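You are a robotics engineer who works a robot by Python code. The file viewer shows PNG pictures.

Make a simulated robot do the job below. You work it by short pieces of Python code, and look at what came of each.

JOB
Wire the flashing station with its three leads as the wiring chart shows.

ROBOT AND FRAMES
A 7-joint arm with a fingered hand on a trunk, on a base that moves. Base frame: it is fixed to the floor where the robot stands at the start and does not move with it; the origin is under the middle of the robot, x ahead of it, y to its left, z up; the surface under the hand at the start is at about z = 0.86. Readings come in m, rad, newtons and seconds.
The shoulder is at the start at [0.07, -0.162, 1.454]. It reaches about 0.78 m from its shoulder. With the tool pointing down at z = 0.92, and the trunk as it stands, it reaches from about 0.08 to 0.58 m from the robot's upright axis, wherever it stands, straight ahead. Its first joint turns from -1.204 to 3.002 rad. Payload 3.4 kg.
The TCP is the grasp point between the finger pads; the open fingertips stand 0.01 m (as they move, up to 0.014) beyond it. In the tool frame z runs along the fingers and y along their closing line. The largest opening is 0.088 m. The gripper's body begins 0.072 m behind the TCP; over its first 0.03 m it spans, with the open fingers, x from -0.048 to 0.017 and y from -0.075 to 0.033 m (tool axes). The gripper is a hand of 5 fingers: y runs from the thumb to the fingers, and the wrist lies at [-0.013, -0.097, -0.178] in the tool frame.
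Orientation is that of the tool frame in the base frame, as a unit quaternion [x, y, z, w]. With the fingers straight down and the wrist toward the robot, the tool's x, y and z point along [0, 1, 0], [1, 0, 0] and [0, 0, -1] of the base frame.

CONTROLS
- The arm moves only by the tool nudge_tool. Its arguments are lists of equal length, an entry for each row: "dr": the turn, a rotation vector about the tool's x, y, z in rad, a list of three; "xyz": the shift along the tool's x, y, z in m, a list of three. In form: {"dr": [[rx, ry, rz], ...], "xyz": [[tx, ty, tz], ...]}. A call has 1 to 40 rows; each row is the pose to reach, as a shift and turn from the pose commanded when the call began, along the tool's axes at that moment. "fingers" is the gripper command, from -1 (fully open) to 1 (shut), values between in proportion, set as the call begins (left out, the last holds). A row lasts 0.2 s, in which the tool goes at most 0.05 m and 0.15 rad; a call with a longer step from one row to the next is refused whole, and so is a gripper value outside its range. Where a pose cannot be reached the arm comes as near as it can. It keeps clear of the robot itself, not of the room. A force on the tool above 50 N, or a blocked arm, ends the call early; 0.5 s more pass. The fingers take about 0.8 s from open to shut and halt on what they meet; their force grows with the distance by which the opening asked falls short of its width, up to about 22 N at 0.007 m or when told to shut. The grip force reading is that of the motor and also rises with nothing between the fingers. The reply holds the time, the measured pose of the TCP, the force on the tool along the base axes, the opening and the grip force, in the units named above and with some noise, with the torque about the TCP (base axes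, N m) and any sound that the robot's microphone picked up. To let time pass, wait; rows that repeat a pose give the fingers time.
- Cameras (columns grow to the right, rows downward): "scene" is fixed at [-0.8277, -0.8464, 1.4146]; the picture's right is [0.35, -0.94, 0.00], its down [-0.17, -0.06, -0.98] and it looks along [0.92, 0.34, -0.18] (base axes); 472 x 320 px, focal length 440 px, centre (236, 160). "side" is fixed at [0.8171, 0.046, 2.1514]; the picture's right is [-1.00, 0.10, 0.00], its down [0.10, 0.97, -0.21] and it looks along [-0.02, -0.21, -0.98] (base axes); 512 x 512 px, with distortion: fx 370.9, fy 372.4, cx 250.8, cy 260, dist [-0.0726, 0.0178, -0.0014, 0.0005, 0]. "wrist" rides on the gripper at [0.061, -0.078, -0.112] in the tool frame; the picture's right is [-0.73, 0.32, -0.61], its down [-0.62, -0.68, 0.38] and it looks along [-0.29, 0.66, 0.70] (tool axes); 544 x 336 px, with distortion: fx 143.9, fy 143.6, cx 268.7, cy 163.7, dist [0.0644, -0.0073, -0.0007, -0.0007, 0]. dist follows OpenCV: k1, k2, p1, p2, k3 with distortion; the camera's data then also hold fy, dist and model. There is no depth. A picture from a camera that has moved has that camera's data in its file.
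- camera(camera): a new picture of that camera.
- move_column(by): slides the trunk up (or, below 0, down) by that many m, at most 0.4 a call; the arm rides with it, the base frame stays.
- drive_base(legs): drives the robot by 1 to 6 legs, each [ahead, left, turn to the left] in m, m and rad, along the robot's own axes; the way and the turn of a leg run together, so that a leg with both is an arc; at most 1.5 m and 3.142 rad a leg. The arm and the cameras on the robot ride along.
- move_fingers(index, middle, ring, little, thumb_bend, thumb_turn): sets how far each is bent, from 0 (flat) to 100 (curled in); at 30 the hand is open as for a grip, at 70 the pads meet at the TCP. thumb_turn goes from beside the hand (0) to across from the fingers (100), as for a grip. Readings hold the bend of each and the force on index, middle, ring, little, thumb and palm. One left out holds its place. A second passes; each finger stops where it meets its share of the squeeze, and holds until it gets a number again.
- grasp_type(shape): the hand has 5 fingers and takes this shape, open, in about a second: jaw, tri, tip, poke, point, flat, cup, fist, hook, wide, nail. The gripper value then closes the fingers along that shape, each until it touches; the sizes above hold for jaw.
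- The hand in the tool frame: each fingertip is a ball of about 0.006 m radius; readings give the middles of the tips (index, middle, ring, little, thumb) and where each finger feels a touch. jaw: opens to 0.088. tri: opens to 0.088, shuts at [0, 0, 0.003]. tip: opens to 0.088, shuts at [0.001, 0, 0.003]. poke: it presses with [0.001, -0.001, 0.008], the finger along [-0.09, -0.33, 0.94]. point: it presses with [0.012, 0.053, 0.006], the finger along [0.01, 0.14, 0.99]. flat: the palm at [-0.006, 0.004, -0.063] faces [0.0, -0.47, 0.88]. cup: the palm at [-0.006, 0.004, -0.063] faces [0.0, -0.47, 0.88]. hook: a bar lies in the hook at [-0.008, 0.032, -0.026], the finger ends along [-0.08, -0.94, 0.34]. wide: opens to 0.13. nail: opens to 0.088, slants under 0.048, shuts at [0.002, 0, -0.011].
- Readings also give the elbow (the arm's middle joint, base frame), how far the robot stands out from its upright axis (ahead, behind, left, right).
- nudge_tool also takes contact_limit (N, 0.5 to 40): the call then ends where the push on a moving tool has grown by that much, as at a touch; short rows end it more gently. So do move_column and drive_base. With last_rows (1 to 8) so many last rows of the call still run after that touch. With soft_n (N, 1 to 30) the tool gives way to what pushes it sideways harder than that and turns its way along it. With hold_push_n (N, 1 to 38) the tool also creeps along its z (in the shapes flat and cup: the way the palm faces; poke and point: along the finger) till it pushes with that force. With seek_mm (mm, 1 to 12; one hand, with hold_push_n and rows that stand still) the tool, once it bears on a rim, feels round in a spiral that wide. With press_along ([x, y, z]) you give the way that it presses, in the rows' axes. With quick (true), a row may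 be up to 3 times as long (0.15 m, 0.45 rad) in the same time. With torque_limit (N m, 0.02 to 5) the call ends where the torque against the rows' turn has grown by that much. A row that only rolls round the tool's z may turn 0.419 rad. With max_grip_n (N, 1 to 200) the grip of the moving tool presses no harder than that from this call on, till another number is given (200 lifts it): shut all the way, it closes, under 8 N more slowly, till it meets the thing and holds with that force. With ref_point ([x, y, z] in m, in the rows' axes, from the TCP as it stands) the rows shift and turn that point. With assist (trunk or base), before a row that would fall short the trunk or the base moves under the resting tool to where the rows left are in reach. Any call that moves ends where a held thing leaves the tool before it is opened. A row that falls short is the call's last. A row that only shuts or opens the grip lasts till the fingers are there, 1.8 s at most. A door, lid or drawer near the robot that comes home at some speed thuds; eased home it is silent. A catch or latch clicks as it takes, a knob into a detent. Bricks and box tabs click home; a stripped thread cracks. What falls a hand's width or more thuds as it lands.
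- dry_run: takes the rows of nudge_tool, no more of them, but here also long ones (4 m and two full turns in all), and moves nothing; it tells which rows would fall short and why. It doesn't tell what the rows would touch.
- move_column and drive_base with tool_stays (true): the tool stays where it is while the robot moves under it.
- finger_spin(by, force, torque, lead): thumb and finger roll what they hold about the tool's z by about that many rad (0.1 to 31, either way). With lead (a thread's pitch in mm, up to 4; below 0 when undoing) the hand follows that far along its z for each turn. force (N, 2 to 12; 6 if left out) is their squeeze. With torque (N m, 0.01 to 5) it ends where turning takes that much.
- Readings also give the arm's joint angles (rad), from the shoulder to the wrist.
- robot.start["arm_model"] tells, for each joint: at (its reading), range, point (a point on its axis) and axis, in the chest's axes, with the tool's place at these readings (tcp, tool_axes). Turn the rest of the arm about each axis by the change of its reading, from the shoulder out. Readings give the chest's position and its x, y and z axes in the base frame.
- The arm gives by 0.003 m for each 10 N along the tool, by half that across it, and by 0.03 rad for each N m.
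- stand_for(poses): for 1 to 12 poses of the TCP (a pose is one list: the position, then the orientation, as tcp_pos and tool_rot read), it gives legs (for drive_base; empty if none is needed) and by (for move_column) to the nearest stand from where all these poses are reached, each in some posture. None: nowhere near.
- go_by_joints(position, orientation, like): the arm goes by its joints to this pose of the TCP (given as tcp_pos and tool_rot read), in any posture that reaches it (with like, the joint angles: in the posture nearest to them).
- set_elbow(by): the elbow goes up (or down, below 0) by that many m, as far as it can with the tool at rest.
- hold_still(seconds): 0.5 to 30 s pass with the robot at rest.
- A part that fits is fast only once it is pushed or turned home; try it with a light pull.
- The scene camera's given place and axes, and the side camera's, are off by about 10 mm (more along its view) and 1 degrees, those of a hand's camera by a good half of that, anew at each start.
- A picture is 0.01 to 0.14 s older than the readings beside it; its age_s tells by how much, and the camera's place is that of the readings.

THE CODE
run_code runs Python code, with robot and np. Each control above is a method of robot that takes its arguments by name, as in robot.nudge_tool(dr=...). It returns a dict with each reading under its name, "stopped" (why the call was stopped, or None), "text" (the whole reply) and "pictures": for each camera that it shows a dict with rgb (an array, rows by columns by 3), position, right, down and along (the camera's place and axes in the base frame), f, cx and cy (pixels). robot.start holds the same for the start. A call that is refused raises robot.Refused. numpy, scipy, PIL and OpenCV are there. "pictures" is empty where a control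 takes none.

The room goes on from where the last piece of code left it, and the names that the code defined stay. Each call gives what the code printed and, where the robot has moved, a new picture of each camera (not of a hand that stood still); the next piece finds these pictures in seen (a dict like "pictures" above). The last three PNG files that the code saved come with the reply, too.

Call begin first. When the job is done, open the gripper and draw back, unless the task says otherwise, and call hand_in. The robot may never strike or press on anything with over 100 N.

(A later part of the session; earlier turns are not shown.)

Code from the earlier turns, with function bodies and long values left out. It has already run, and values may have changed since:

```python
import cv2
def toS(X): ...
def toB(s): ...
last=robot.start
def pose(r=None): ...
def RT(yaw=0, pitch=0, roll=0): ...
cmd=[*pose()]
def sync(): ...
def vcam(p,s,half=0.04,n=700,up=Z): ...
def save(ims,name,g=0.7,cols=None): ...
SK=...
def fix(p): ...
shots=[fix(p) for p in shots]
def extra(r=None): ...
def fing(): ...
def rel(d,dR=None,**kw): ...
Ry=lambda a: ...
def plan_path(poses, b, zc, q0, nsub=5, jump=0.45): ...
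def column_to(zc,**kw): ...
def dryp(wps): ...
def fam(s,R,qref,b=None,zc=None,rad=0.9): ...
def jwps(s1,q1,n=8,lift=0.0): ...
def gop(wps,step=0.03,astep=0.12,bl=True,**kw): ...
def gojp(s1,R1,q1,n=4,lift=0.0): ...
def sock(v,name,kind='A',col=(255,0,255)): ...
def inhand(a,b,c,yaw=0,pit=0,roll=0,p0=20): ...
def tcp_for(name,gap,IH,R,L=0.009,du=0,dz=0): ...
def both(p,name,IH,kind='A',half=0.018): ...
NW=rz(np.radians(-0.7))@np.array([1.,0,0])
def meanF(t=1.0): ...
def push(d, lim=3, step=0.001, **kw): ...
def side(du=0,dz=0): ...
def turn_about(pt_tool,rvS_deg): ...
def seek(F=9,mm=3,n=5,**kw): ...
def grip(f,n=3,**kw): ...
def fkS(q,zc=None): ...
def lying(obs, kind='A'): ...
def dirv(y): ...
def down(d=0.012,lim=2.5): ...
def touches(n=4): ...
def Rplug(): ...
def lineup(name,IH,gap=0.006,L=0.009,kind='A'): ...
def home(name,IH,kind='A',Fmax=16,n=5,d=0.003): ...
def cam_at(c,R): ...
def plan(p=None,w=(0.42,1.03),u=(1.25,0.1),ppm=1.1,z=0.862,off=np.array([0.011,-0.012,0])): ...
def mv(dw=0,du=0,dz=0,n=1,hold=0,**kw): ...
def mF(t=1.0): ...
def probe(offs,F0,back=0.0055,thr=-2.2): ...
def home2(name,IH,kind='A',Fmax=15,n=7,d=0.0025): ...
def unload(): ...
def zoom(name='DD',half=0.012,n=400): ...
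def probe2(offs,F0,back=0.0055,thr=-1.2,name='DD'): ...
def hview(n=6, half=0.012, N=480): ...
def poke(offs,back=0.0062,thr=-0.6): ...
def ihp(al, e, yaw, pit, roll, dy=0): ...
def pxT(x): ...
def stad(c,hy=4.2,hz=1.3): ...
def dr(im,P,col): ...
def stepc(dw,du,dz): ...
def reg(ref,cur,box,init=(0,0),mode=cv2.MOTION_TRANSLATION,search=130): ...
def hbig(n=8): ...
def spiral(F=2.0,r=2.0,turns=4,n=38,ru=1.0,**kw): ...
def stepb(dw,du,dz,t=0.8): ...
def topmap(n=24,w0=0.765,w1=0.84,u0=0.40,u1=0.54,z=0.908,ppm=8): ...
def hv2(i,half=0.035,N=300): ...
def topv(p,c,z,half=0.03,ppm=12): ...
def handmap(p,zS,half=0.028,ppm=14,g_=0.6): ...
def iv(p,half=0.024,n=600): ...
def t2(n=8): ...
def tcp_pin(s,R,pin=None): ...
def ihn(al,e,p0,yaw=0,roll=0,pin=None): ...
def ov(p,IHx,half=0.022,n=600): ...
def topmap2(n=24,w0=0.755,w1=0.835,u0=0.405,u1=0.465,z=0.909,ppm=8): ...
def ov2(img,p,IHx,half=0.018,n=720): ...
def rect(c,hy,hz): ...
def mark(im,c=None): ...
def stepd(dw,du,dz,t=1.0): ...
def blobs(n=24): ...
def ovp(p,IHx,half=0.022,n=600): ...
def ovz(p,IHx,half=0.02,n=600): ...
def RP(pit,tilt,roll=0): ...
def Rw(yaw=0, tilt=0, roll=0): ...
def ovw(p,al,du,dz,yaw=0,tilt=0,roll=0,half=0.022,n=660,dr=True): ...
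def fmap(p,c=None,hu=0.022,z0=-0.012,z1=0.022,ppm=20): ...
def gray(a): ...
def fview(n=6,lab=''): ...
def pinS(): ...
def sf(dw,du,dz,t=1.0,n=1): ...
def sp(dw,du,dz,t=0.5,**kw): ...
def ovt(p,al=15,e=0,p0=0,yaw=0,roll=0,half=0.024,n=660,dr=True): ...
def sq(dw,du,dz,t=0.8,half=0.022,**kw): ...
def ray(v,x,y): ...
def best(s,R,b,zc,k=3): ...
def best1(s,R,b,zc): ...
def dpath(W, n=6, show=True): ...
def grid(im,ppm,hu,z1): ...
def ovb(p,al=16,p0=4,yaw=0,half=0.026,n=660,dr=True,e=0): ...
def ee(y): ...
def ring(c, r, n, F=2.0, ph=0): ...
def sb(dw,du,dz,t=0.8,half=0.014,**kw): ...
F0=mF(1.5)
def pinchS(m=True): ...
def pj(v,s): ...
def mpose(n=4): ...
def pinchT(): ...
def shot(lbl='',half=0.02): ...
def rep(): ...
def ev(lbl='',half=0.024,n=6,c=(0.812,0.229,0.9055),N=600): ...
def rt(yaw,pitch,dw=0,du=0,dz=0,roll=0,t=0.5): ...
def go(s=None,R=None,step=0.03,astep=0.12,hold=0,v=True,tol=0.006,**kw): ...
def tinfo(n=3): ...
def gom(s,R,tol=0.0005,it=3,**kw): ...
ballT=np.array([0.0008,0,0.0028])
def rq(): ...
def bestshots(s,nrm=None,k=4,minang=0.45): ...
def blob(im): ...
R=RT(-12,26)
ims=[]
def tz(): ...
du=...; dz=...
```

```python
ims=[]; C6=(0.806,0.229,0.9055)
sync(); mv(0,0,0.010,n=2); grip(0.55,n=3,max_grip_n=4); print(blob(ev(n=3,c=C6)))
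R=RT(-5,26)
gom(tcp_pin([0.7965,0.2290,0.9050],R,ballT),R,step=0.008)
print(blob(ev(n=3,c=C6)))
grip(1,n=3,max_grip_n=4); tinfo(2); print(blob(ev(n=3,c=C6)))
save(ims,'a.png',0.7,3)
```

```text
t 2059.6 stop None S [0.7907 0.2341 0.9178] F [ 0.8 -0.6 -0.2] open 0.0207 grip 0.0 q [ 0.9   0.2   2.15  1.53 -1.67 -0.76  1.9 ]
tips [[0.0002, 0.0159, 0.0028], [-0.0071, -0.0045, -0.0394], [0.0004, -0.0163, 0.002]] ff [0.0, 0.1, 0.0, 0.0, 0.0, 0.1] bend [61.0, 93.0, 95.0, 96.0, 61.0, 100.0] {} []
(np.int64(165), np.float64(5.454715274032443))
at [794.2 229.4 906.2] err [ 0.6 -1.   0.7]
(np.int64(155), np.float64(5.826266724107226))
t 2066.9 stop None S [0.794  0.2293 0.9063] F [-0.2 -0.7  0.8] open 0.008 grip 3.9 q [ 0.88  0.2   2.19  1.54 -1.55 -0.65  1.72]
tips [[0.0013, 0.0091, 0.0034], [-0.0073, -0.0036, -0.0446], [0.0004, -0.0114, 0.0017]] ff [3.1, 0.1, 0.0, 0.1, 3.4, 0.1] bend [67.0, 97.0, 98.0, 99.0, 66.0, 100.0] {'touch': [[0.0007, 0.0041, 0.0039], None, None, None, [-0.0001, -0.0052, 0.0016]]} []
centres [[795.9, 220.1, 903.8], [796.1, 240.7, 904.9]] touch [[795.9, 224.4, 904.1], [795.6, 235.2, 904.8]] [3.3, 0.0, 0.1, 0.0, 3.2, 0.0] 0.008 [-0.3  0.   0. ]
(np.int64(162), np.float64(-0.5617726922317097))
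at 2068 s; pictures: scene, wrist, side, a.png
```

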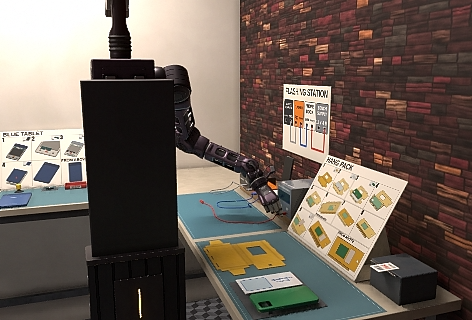

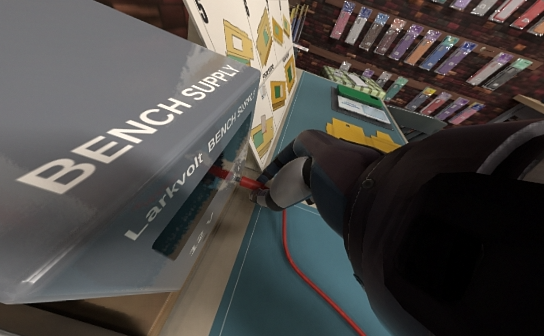

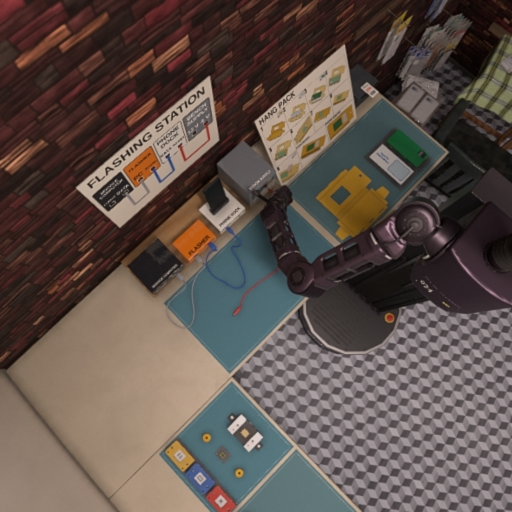

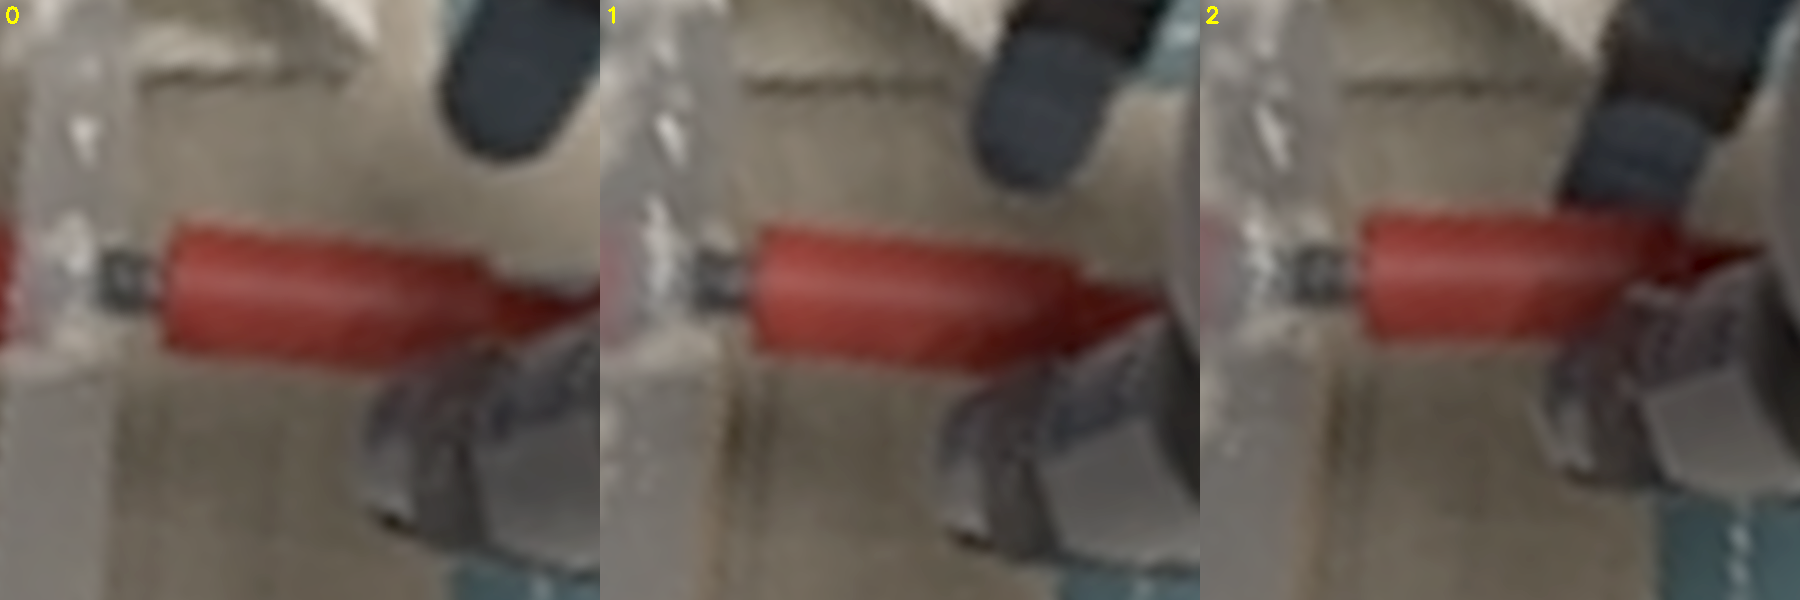

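```python
ims=[]; LOG=[]
def pr(dw,du,dz,t=1.0,img=True,**kw):
    mv(dw/1000,du/1000,dz/1000,n=1,**kw); F=mF(t)-F0; T=tz(); a,b=pose(); cc=np.mean([toS(a+b@np.array(last['fingertips'][i])) for i in (0,4)],0)
    b_=blob(ev('F %.1f %.1f %.1f'%tuple(F),n=2,c=C6)) if img else None
    print(len(ims)-1,'cmd',(toS(cmd[0]+cmd[1]@ballT)*1000).round(1),'c',(cc*1000).round(1),'t',None if T is None else (T*1000).round(1),'F',F.round(1),last['finger forces'][0],last['finger forces'][4],None if b_ is None else (int(b_[0]),round(b_[1],1)),extra()); return F
for d in [(0,0,2),(0,0,2),(0,0,-3),(0,0,-3),(0,0,-2),(0,0,5),(0,2.5,0),(0,-5,0),(0,-2,0),(0,4.5,0)]:
    pr(*d)
save([cv2.resize(i,(400,400)) for i in ims],'a.png',0.7,5)
```

```text
0 cmd [796.9 227.1 908.7] c [796.  229.6 907.5] t [796.  229.1 907.6] F [-0.7  0.2 -0.4] 3.2 3.2 (151, np.float64(-3.9)) []
1 cmd [796.9 227.1 910.7] c [794.9 231.1 908.5] t [795.  230.6 908.3] F [-0.6 -0.2 -0.6] 3.4 3.2 (154, np.float64(-3.9)) []
2 cmd [796.9 227.1 907.7] c [795.3 229.2 906.3] t [795.7 228.6 906.8] F [-0.1 -0.1  0.2] 3.2 3.2 (169, np.float64(-3.3)) []
3 cmd [796.9 227.1 904.7] c [795.4 229.5 903.6] t [795.2 228.4 903.6] F [0.2 0.1 0.4] 3.3 3.1 (171, np.float64(-0.6)) []
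4 cmd [796.9 227.1 902.7] c [795.9 230.3 902.7] t [796.4 229.6 902.6] F [-0.3 -0.1  1.1] 3.5 3.3 (172, np.float64(1.1)) []
5 cmd [796.9 227.1 907.7] c [795.2 230.9 906.3] t [795.5 230.4 906.1] F [-2.   0.4 -0.4] 3.1 3.4 (168, np.float64(-2.0)) []
6 cmd [796.9 229.6 907.7] c [795.  232.1 905.9] t [795.2 231.6 905.8] F [-2.1 -0.2 -0.3] 3.3 3.2 (155, np.float64(-0.8)) []
7 cmd [796.9 224.6 907.7] c [794.7 227.5 906.1] t [795.9 227.  905.9] F [-1.9  1.3 -0.4] 2.9 4.0 (156, np.float64(-6.5)) []
8 cmd [796.9 222.6 907.7] c [795.  225.9 906.2] t [795.4 225.9 907.7] F [-1.8  1.8 -0.5] 2.7 4.4 (164, np.float64(-7.9)) []
9 cmd [796.9 227.1 907.7] c [795.3 229.4 905. ] t [796.1 228.5 905.9] F [-2.  -0.4 -0.2] 3.4 3.0 (162, np.float64(-2.2)) []
at 2083 s; pictures: scene, wrist, side, a.png
```

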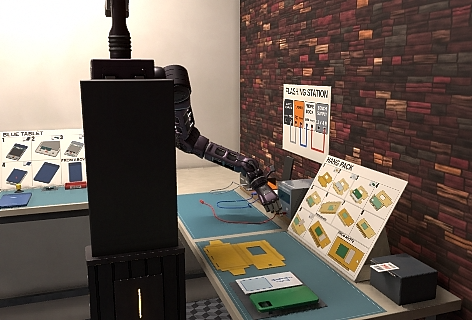

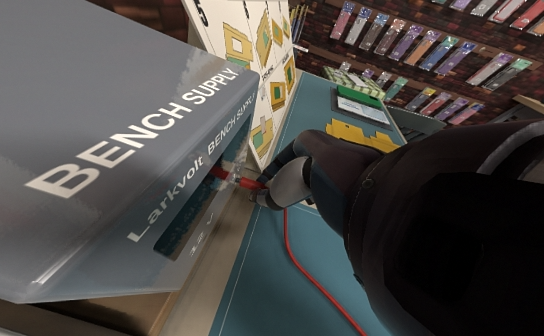

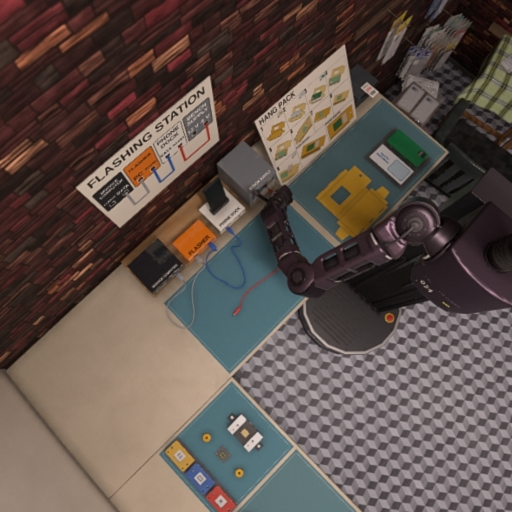

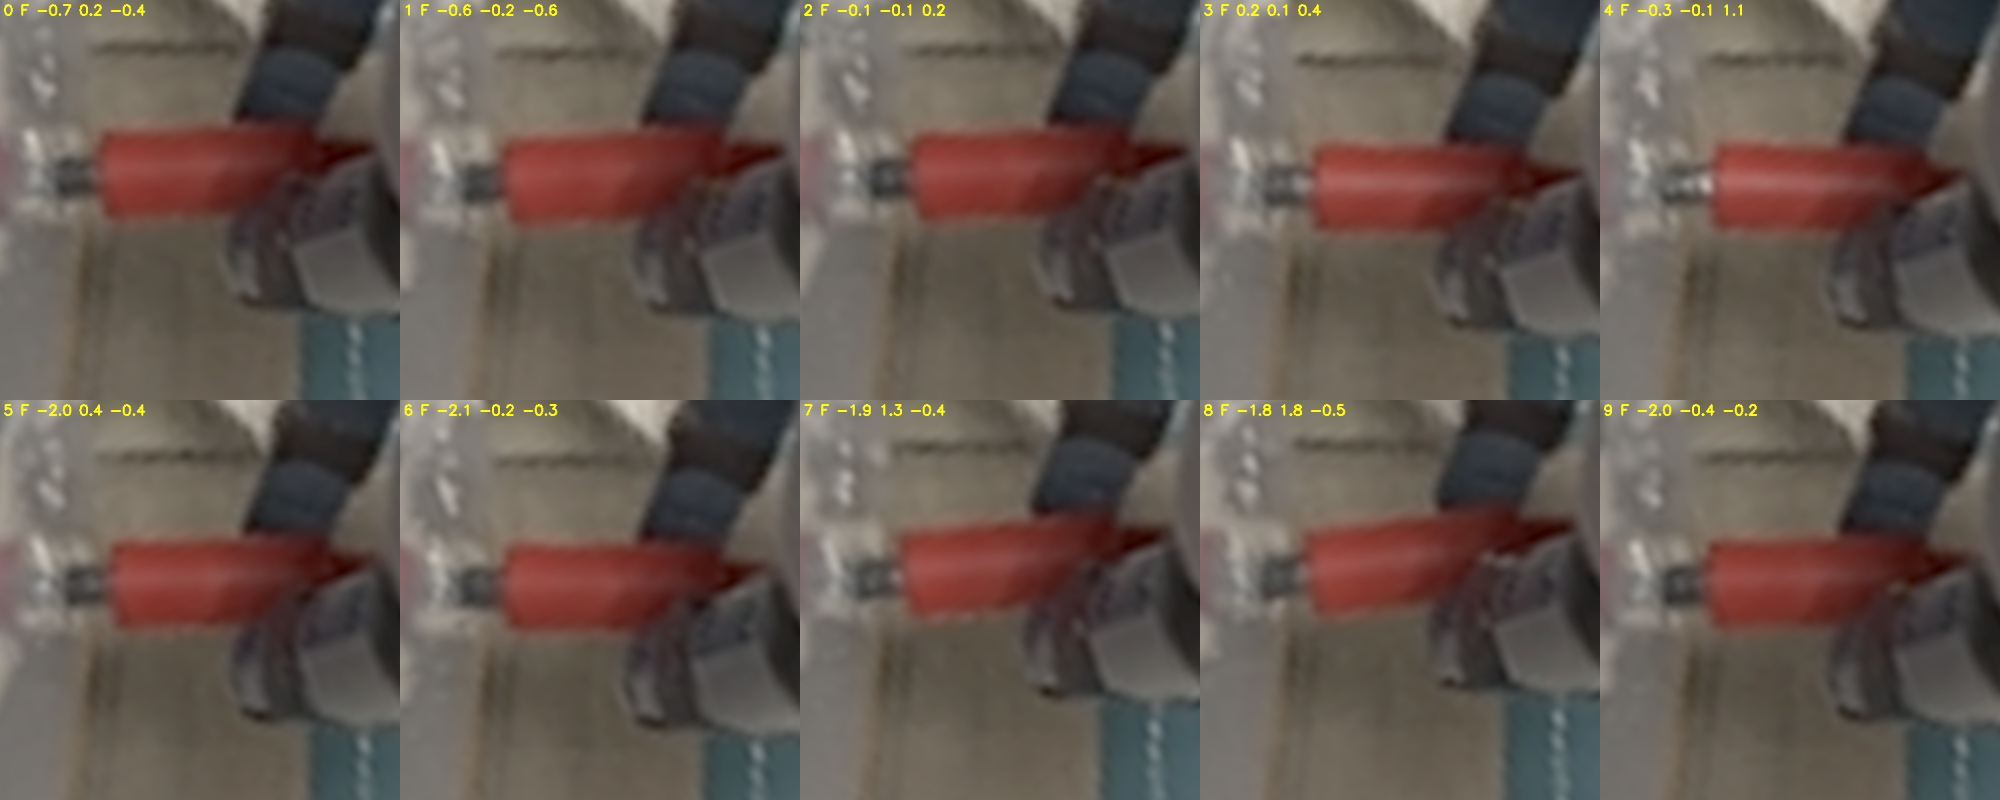

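```python
ims=[]
pr(-2,1,-1,t=0.5,max_grip_n=7)
for k in range(4):
    F=pr(-1.3,0,0,t=0.5)
    if F[0]>4.5: break
    if toS(pose()[0]+pose()[1]@ballT)[0]<0.7935: break
save([cv2.resize(i,(400,400)) for i in ims],'a.png',0.7,5)
```

```text
0 cmd [794.9 228.2 906.7] c [793.2 231.7 904.7] t [792.8 230.8 905.2] F [ 1.2 -0.4 -0. ] 5.9 5.8 (174, np.float64(-1.3)) []
1 cmd [793.6 228.2 906.7] c [791.5 232.  905.4] t [791.6 231.1 906. ] F [ 1.4 -0.4 -0.1] 6.1 5.9 (207, np.float64(-1.1)) []
at 2086 s; pictures: scene, wrist, side, a.png
```

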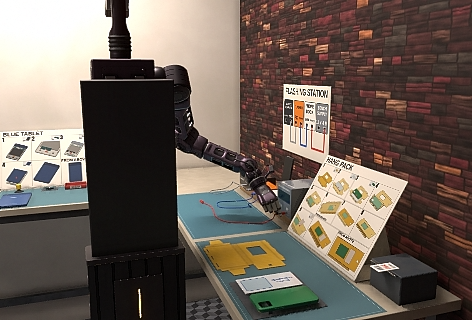

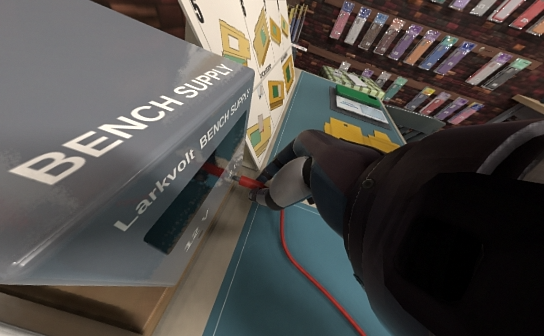

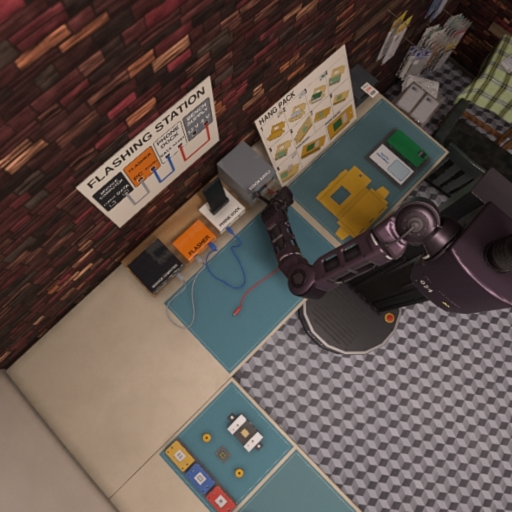

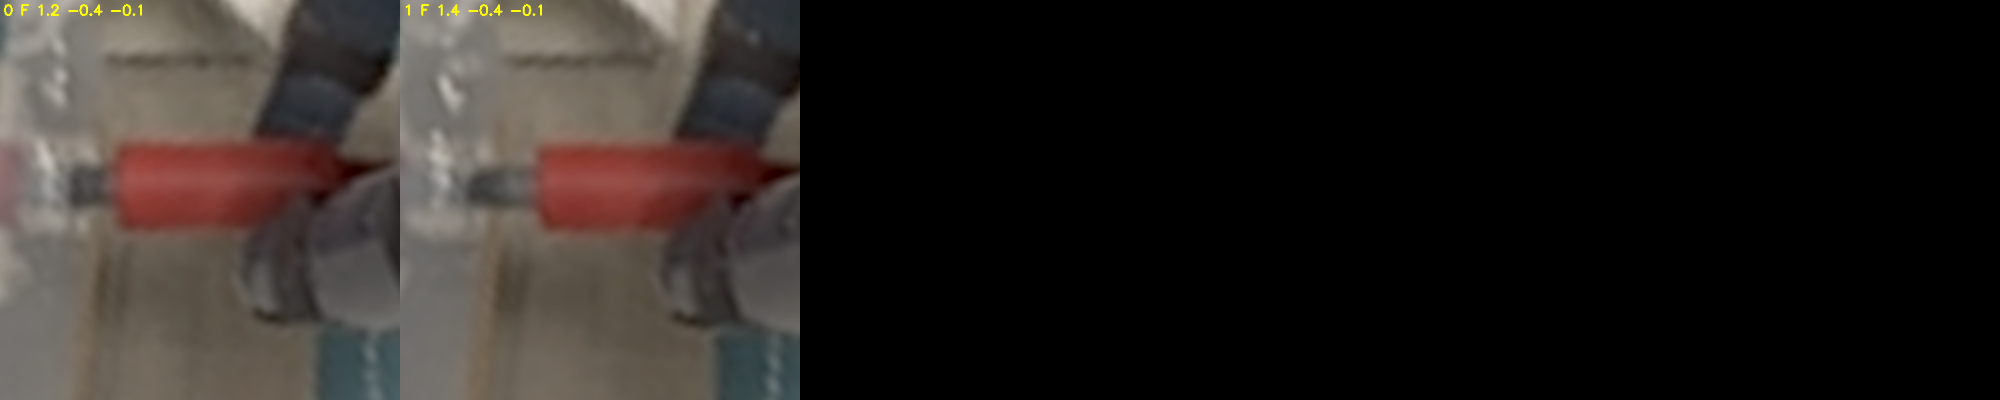

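```python
ims=[]
for k in range(10):
    F=pr(1.2,0,0,t=0.5)
    if F[0]<-6 or tz() is None: break
save([cv2.resize(i,(400,400)) for i in ims],'a.png',0.7,5)
```

```text
0 cmd [794.8 228.2 906.7] c [792.3 231.2 902.7] t [793.1 230.9 903.7] F [-2.4 -0.6  0. ] 6.3 5.7 (198, np.float64(0.0)) []
1 cmd [796.  228.1 906.7] c [792.2 230.7 904.5] t [792.7 230.4 905.4] F [-2.7 -0.1 -0.3] 6.4 5.8 (192, np.float64(-0.6)) []
2 cmd [797.2 228.1 906.7] c [793.1 231.1 904.6] t [793.3 230.5 905.4] F [-3.4 -0.7 -0.8] 6.4 5.9 (183, np.float64(-0.1)) []
3 cmd [798.4 228.1 906.7] c [794.  230.6 904.4] t [794.6 229.7 905.4] F [-4.3 -0.4 -0.2] 6.4 5.9 (175, np.float64(-2.2)) []
4 cmd [799.6 228.1 906.7] c [797.8 230.3 904.5] t [797.7 229.3 904.9] F [-4.5 -0.3 -0.4] 7.0 6.4 (156, np.float64(-2.2)) []
5 cmd [800.8 228.1 906.7] c [797.  231.4 904.9] t [797.8 230.7 906.4] F [-5.5  0.2 -0.2] 6.0 5.8 (159, np.float64(-3.3)) []
6 cmd [802.  228.1 906.7] c [798.7 229.6 904.1] t [798.8 229.2 905.4] F [-5.1  0.2 -0.5] 5.5 5.5 (152, np.float64(-3.2)) []
7 cmd [803.2 228.  906.7] c [799.9 229.8 904.1] t [800.1 229.9 906.7] F [-4.3 -0.4 -1.6] 5.8 5.3 (156, np.float64(-6.3)) []
8 cmd [804.4 228.  906.7] c [800.6 231.3 903.9] t [800.7 231.3 907.5] F [-4.5 -0.5 -1.9] 5.7 5.3 (153, np.float64(-3.9)) []
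9 cmd [805.6 228.  906.7] c [802.2 230.4 903. ] t [802.1 230.1 906.2] F [-4.9 -0.3 -3.2] 6.3 5.0 (156, np.float64(-5.2)) []
at 2096 s; pictures: scene, wrist, side, a.png
```

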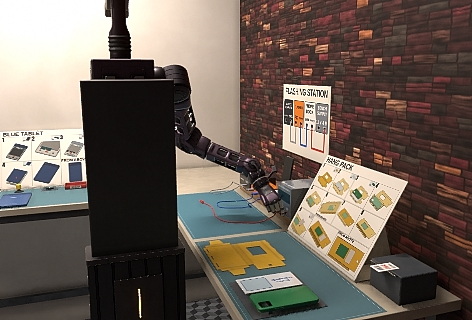

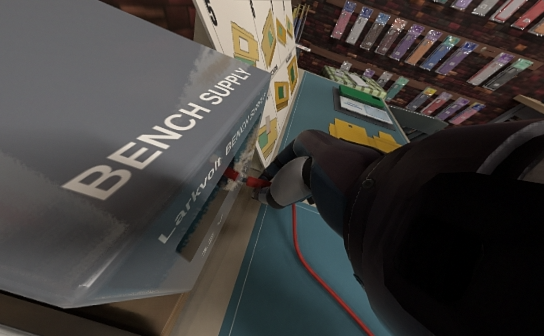

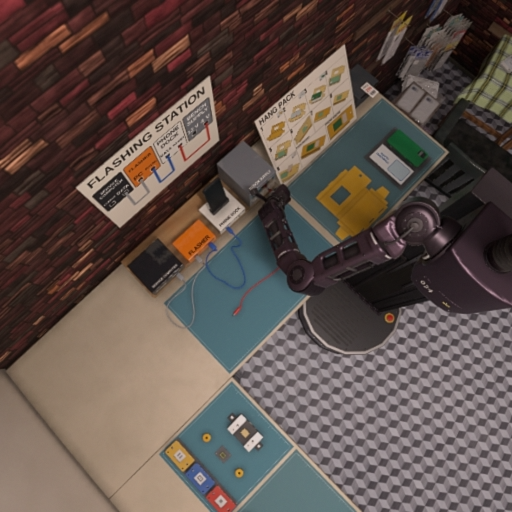

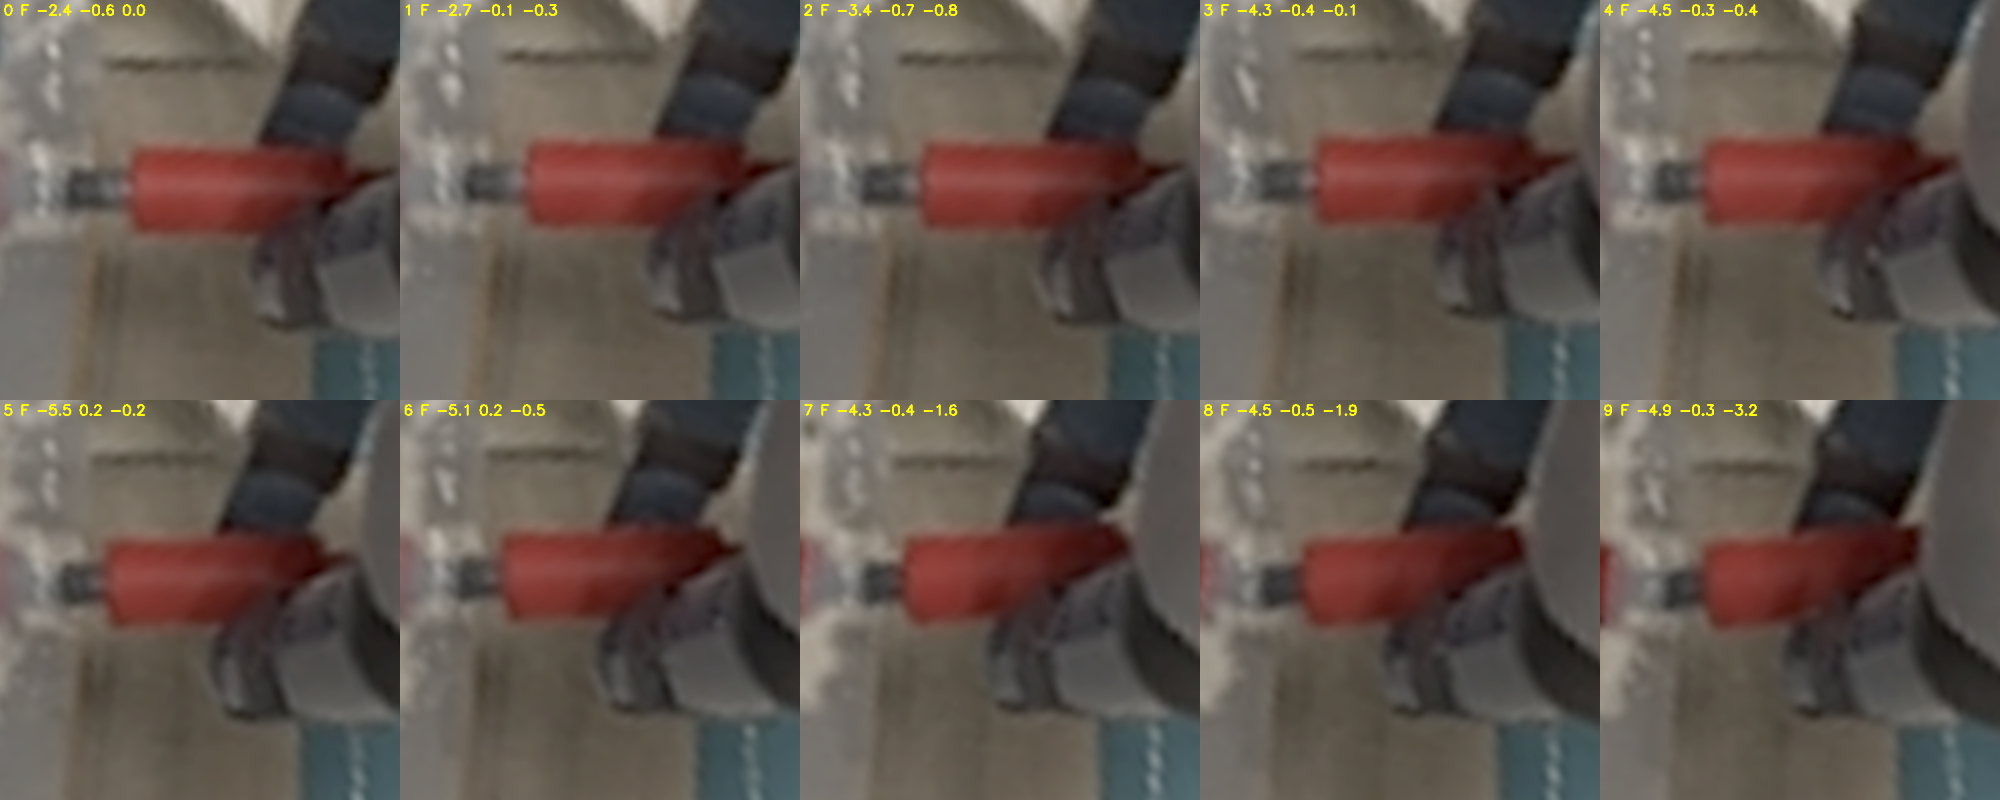

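```python
ims=[]
pr(-3,0.5,-3,t=0.5,max_grip_n=4)
grip(0.55,n=3); sync(); print(blob(ev(n=3,c=C6)))
R=RT(-7,26)
gom(tcp_pin([0.7868,0.2295,0.9053],R,ballT),R,step=0.008)
grip(1,n=3,max_grip_n=4); tinfo(3); print(blob(ev(n=3,c=C6)))
save(ims,'a.png',0.7,3)
```

```text
0 cmd [802.6 228.6 903.7] c [800.1 231.7 903.4] t [799.7 230.9 907.8] F [-0.5 -0.5 -0.1] 2.4 1.8 (162, np.float64(-4.4)) []
t 2098.8 stop None S [0.7984 0.2312 0.9053] F [-0.7  0.1 -0.3] open 0.0197 grip 0.1 q [ 0.86  0.21  2.17  1.51 -1.56 -0.67  1.75]
tips [[-0.0003, 0.016, 0.0037], [-0.0072, -0.0035, -0.0397], [-0.0005, -0.0167, 0.0037]] ff [0.1, 0.0, 0.0, 0.0, 0.0, 0.1] bend [60.0, 93.0, 95.0, 96.0, 61.0, 100.0] {} []
(np.int64(162), np.float64(-3.5229350465468765))
at [784.8 230.3 909.2] err [-1.3 -0.1 -0.2]
t 2105.5 stop None S [0.7846 0.2304 0.909 ] F [-0.   1.1 -0.3] open 0.0001 grip 2.7 q [ 0.89  0.18  2.19  1.57 -1.57 -0.66  1.77]
tips [[0.0016, 0.0036, 0.0043], [-0.0068, -0.0032, -0.0448], [-0.0008, -0.0072, 0.0029]] ff [3.0, 0.0, 0.0, 0.0, 3.2, 0.0] bend [68.0, 96.0, 98.0, 99.0, 70.0, 100.0] {'touch': [[0.003, 0.0027, 0.0001], None, None, None, [0.0019, -0.0037, -0.0012]]} []
centres [[787.5, 226.3, 905.9], [786.0, 237.4, 906.1]] touch [[787.6, 227.8, 910.5], [786.3, 233.9, 910.8]] [3.0, 0.1, 0.1, 0.0, 3.4, 0.0] 0.0001 [-1.2 -0.1  0.1]
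(np.int64(145), np.float64(-2.8691784783400074))
at 2107 s; pictures: scene, wrist, side, a.png
```

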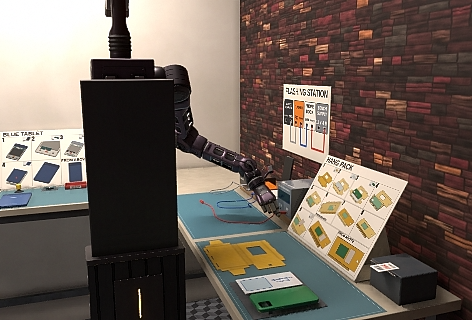

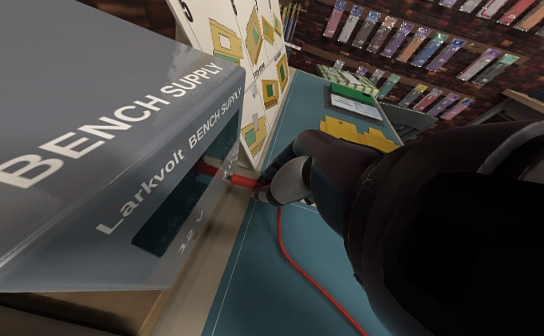

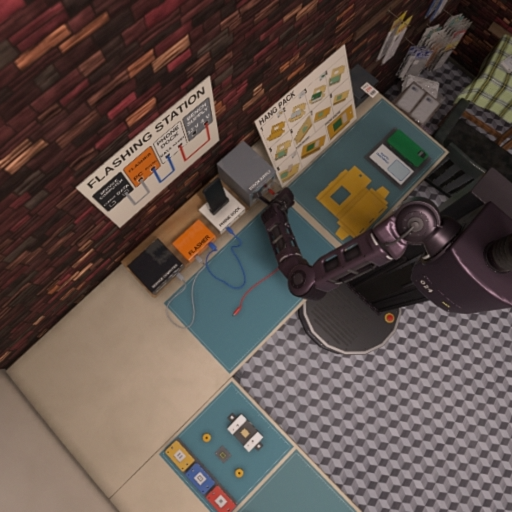

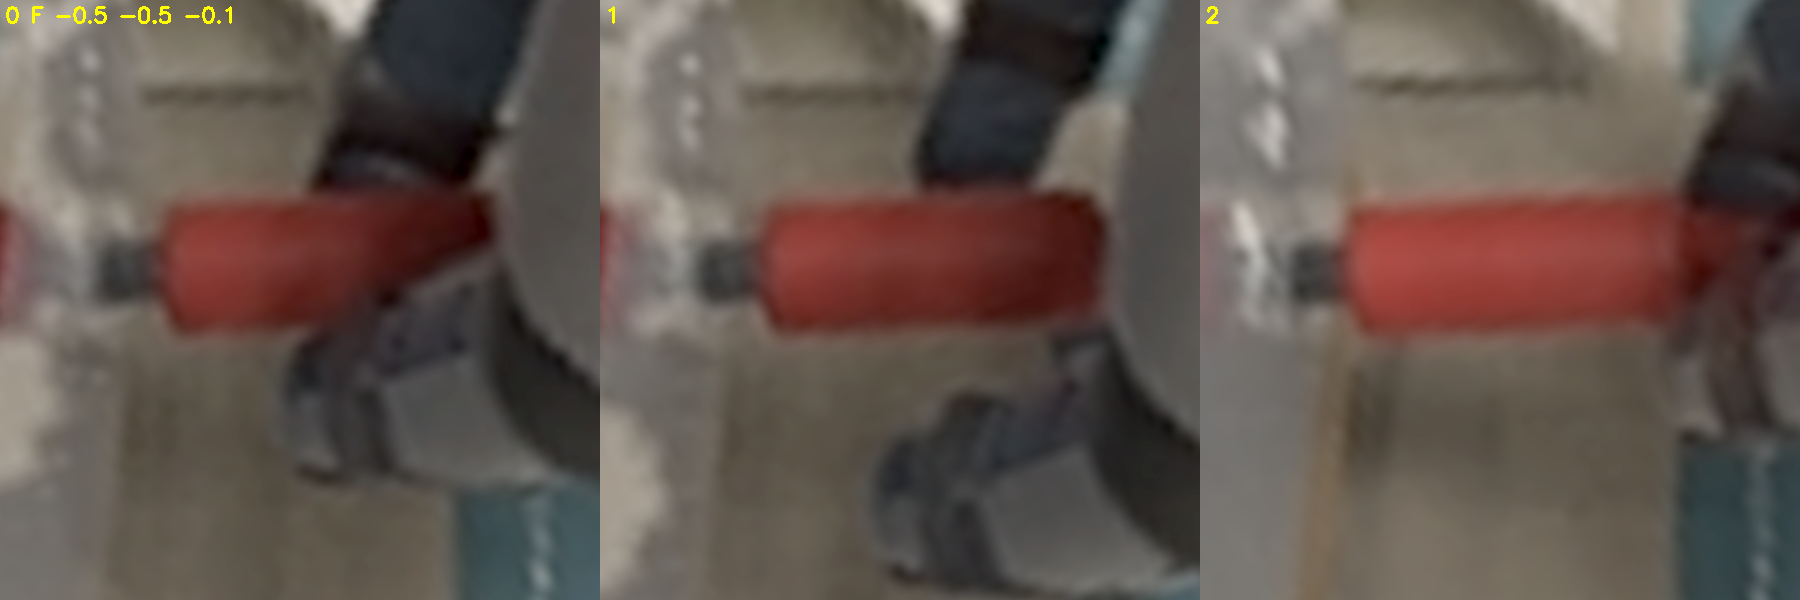

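```python
ims=[]
grip(0.7,n=2); mv(0,0,0.0058,n=2); grip(1,n=3,max_grip_n=4); tinfo(1)
a,b=pose(); T=tz(); print(T)
mv(0,0.2305-T[1],0.9055-T[2],n=3,hold=1); tinfo(2); print(blob(ev(n=3,c=C6)))
save(ims,'a.png',0.7)
```

```text
t 2108.2 stop None S [0.7849 0.2302 0.9092] F [ 0.1 -0.6  0.2] open 0.0129 grip 0.1 q [ 0.89  0.18  2.19  1.57 -1.57 -0.66  1.77]
tips [[0.001, 0.0128, 0.0028], [-0.007, -0.003, -0.0399], [-0.0006, -0.0134, 0.0027]] ff [0.0, 0.1, 0.0, 0.0, 0.0, 0.0] bend [63.0, 93.0, 95.0, 96.0, 64.0, 100.0] {} []
t 2110.6 stop None S [0.7842 0.2283 0.9129] F [-2.7  0.3  0.3] open 0.0 grip 3.2 q [ 0.9   0.18  2.19  1.58 -1.56 -0.66  1.75]
tips [[-0.0005, 0.0029, 0.0035], [-0.0072, -0.0025, -0.0441], [-0.001, -0.0086, 0.004]] ff [5.6, 0.0, 0.0, 0.0, 5.6, 0.0] bend [66.0, 96.0, 99.0, 99.0, 70.0, 100.0] {'touch': [[0.0013, 0.0018, 0.0051], None, None, None, [-0.001, -0.0049, 0.006]]} []
centres [[787.1, 223.5, 909.7], [786.7, 236.3, 908.6]] touch [[787.8, 227.7, 908.3], [787.1, 233.3, 906.5]] [5.5, 0.0, 0.0, 0.0, 5.4, 0.1] 0.0 [-2.   0.5  0.6]
[0.7875 0.2305 0.9074]
centres [[786.9, 221.6, 909.1], [785.3, 234.4, 908.7]] touch [[788.2, 223.8, 907.2], [786.9, 230.5, 907.2]] [7.0, 0.1, 0.1, 0.0, 5.3, 0.1] 0.0 [-2.8 -0.6  0.4]
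(np.int64(169), np.float64(-1.7029275192717763))
at 2113 s; pictures: scene, wrist, side, a.png
```

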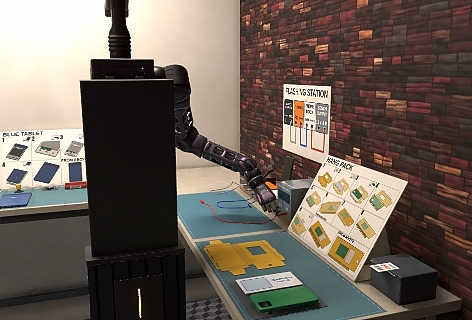

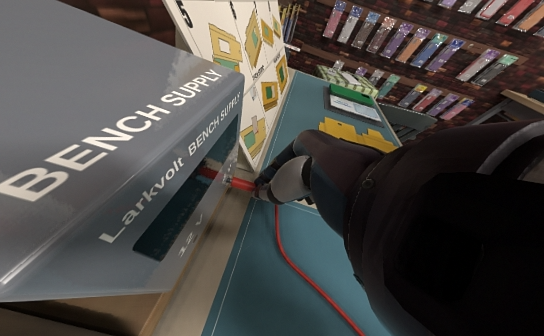

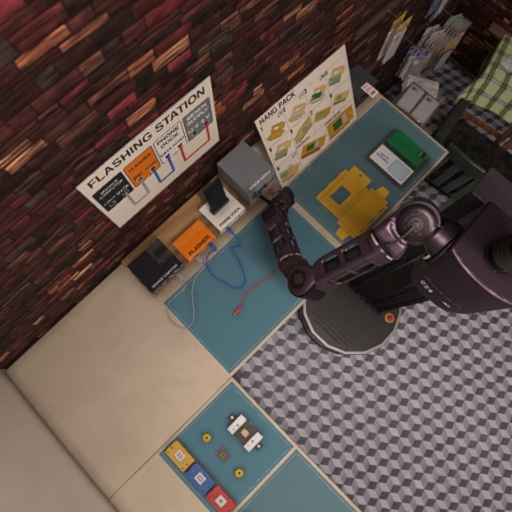

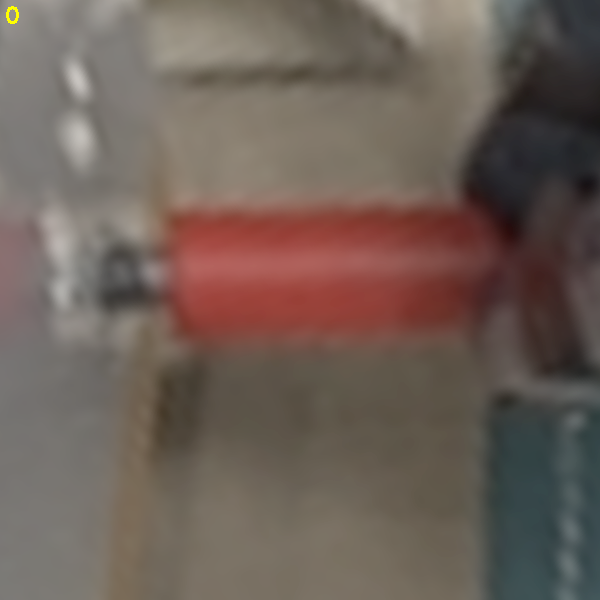

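```python
ims=[]
grip(0.7,n=2); sync()
gom(tcp_pin([0.7858,0.2295,0.9055],R,ballT),R,step=0.008)
grip(1,n=3,max_grip_n=4); tinfo(2); print(blob(ev(n=3,c=C6)))
pr(2.5,0.3,0,t=0.5,max_grip_n=6)
pr(2,0.5,0,t=0.5)
save(ims,'a.png',0.7)
```

```text
t 2114.3 stop None S [0.7859 0.2282 0.9105] F [0.4 0.  0.5] open 0.0116 grip 0.0 q [ 0.89  0.18  2.19  1.58 -1.56 -0.66  1.76]
tips [[-0.0004, 0.0125, 0.0045], [-0.0071, -0.0027, -0.0401], [0.0, -0.0135, 0.0031]] ff [0.1, 0.0, 0.1, 0.0, 0.0, 0.0] bend [62.0, 93.0, 95.0, 97.0, 64.0, 100.0] {} []
at [783.6 230.3 907.2] err [-0.7  0.2  1.2]
t 2120.8 stop None S [0.7832 0.2303 0.9072] F [-0.6 -1.2  0.4] open 0.0008 grip 2.4 q [ 0.89  0.18  2.19  1.56 -1.58 -0.67  1.78]
tips [[0.0009, 0.0057, 0.0041], [-0.0067, -0.0025, -0.0447], [0.0, -0.0084, 0.0027]] ff [4.0, 0.1, 0.0, 0.1, 3.5, 0.1] bend [67.0, 97.0, 98.0, 99.0, 68.0, 100.0] {'touch': [[0.0011, 0.0027, 0.0049], None, None, None, [0.0015, -0.005, 0.0034]]} []
centres [[785.2, 224.4, 903.9], [785.5, 238.6, 904.8]] touch [[786.4, 227.5, 903.0], [786.4, 234.9, 903.7]] [4.0, 0.1, 0.0, 0.0, 3.6, 0.0] 0.001 [-1.4 -0.1  0.1]
(np.int64(167), np.float64(1.9424746522111647))
1 cmd [790.1 229.5 905.6] c [786.9 231.6 907.5] t [788.8 230.6 907. ] F [-5.3 -0.3  0.1] 7.3 6.4 (162, np.float64(1.9)) []
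2 cmd [792.1 230.  905.6] c [787.9 232.4 906.6] t [790.3 231.8 906.1] F [-8.9 -0.2 -0.1] 9.0 6.5 (146, np.float64(2.0)) []
at 2124 s; pictures: scene, wrist, side, a.png
```

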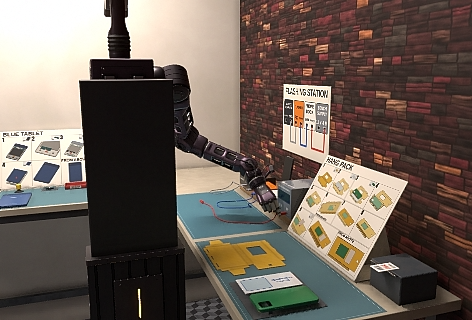

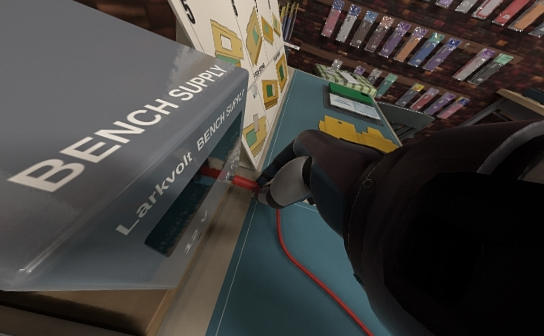

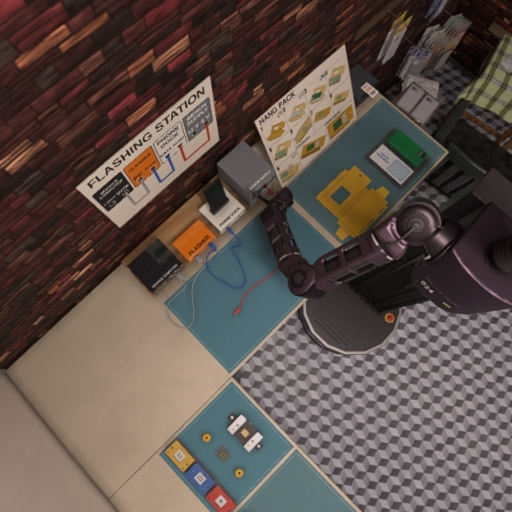

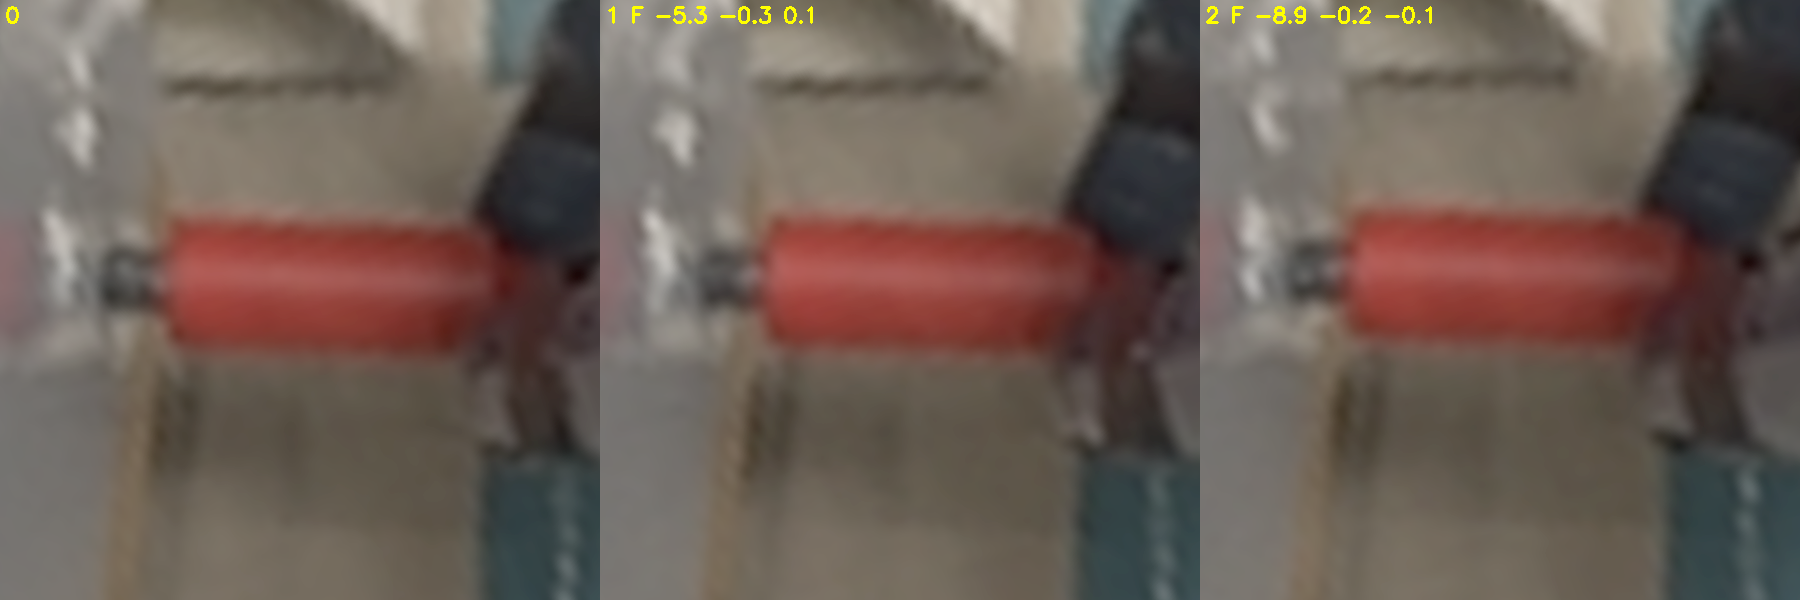

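```python
ims=[]
def raw(): 
    p=robot.camera(camera='wrist')['pictures']['wrist']; p['tp'],p['tR']=pose(); return p
def evp(p1,lbl='',c=C6):
    p=fix(p1); d=toB(c)-p['position']; d/=np.linalg.norm(d); up=np.cross(-toB(NW),d)
    im=vcam(p,c,0.024,600,up=up if up[2]>0 else -up)['rgb'].copy(); cv2.putText(im,lbl,(5,22),0,0.7,(255,255,0),2); ims.append(im); return im
mv(0.0115,0.0012,-0.0004,n=2,max_grip_n=22); F=rq(); p1=raw()
mv(-0.010,-0.001,n=2,max_grip_n=6); F2=rq(); evp(p1,'F %.1f %.1f %.1f'%tuple(F)); ev('F %.1f %.1f %.1f'%tuple(F2),n=3,c=C6)
print([blob(i) for i in ims])
save(ims,'a.png',0.7,2)
```

```text
tcp [791.9 230.4 910. ] F [-16.6  -1.6   1.7] c [[793.6, 223.6, 907.6], [792.3, 235.9, 908.3]] t [[794.8, 224.9, 906.4], [792.8, 231.6, 906.9]] 28.2 20.3 []
tcp [788.2 229.  910.5] F [-5.1  0.2  4.4] c [[790.8, 223.7, 908.2], [789.7, 233.8, 908.4]] t [[792.8, 226.5, 906.5], [791.2, 231.6, 905.7]] 6.3 5.1 []
[(np.int64(94), np.float64(0.7218337644079013)), (np.int64(95), np.float64(3.311321112517637))]
at 2126 s; pictures: scene, wrist, side, a.png
```

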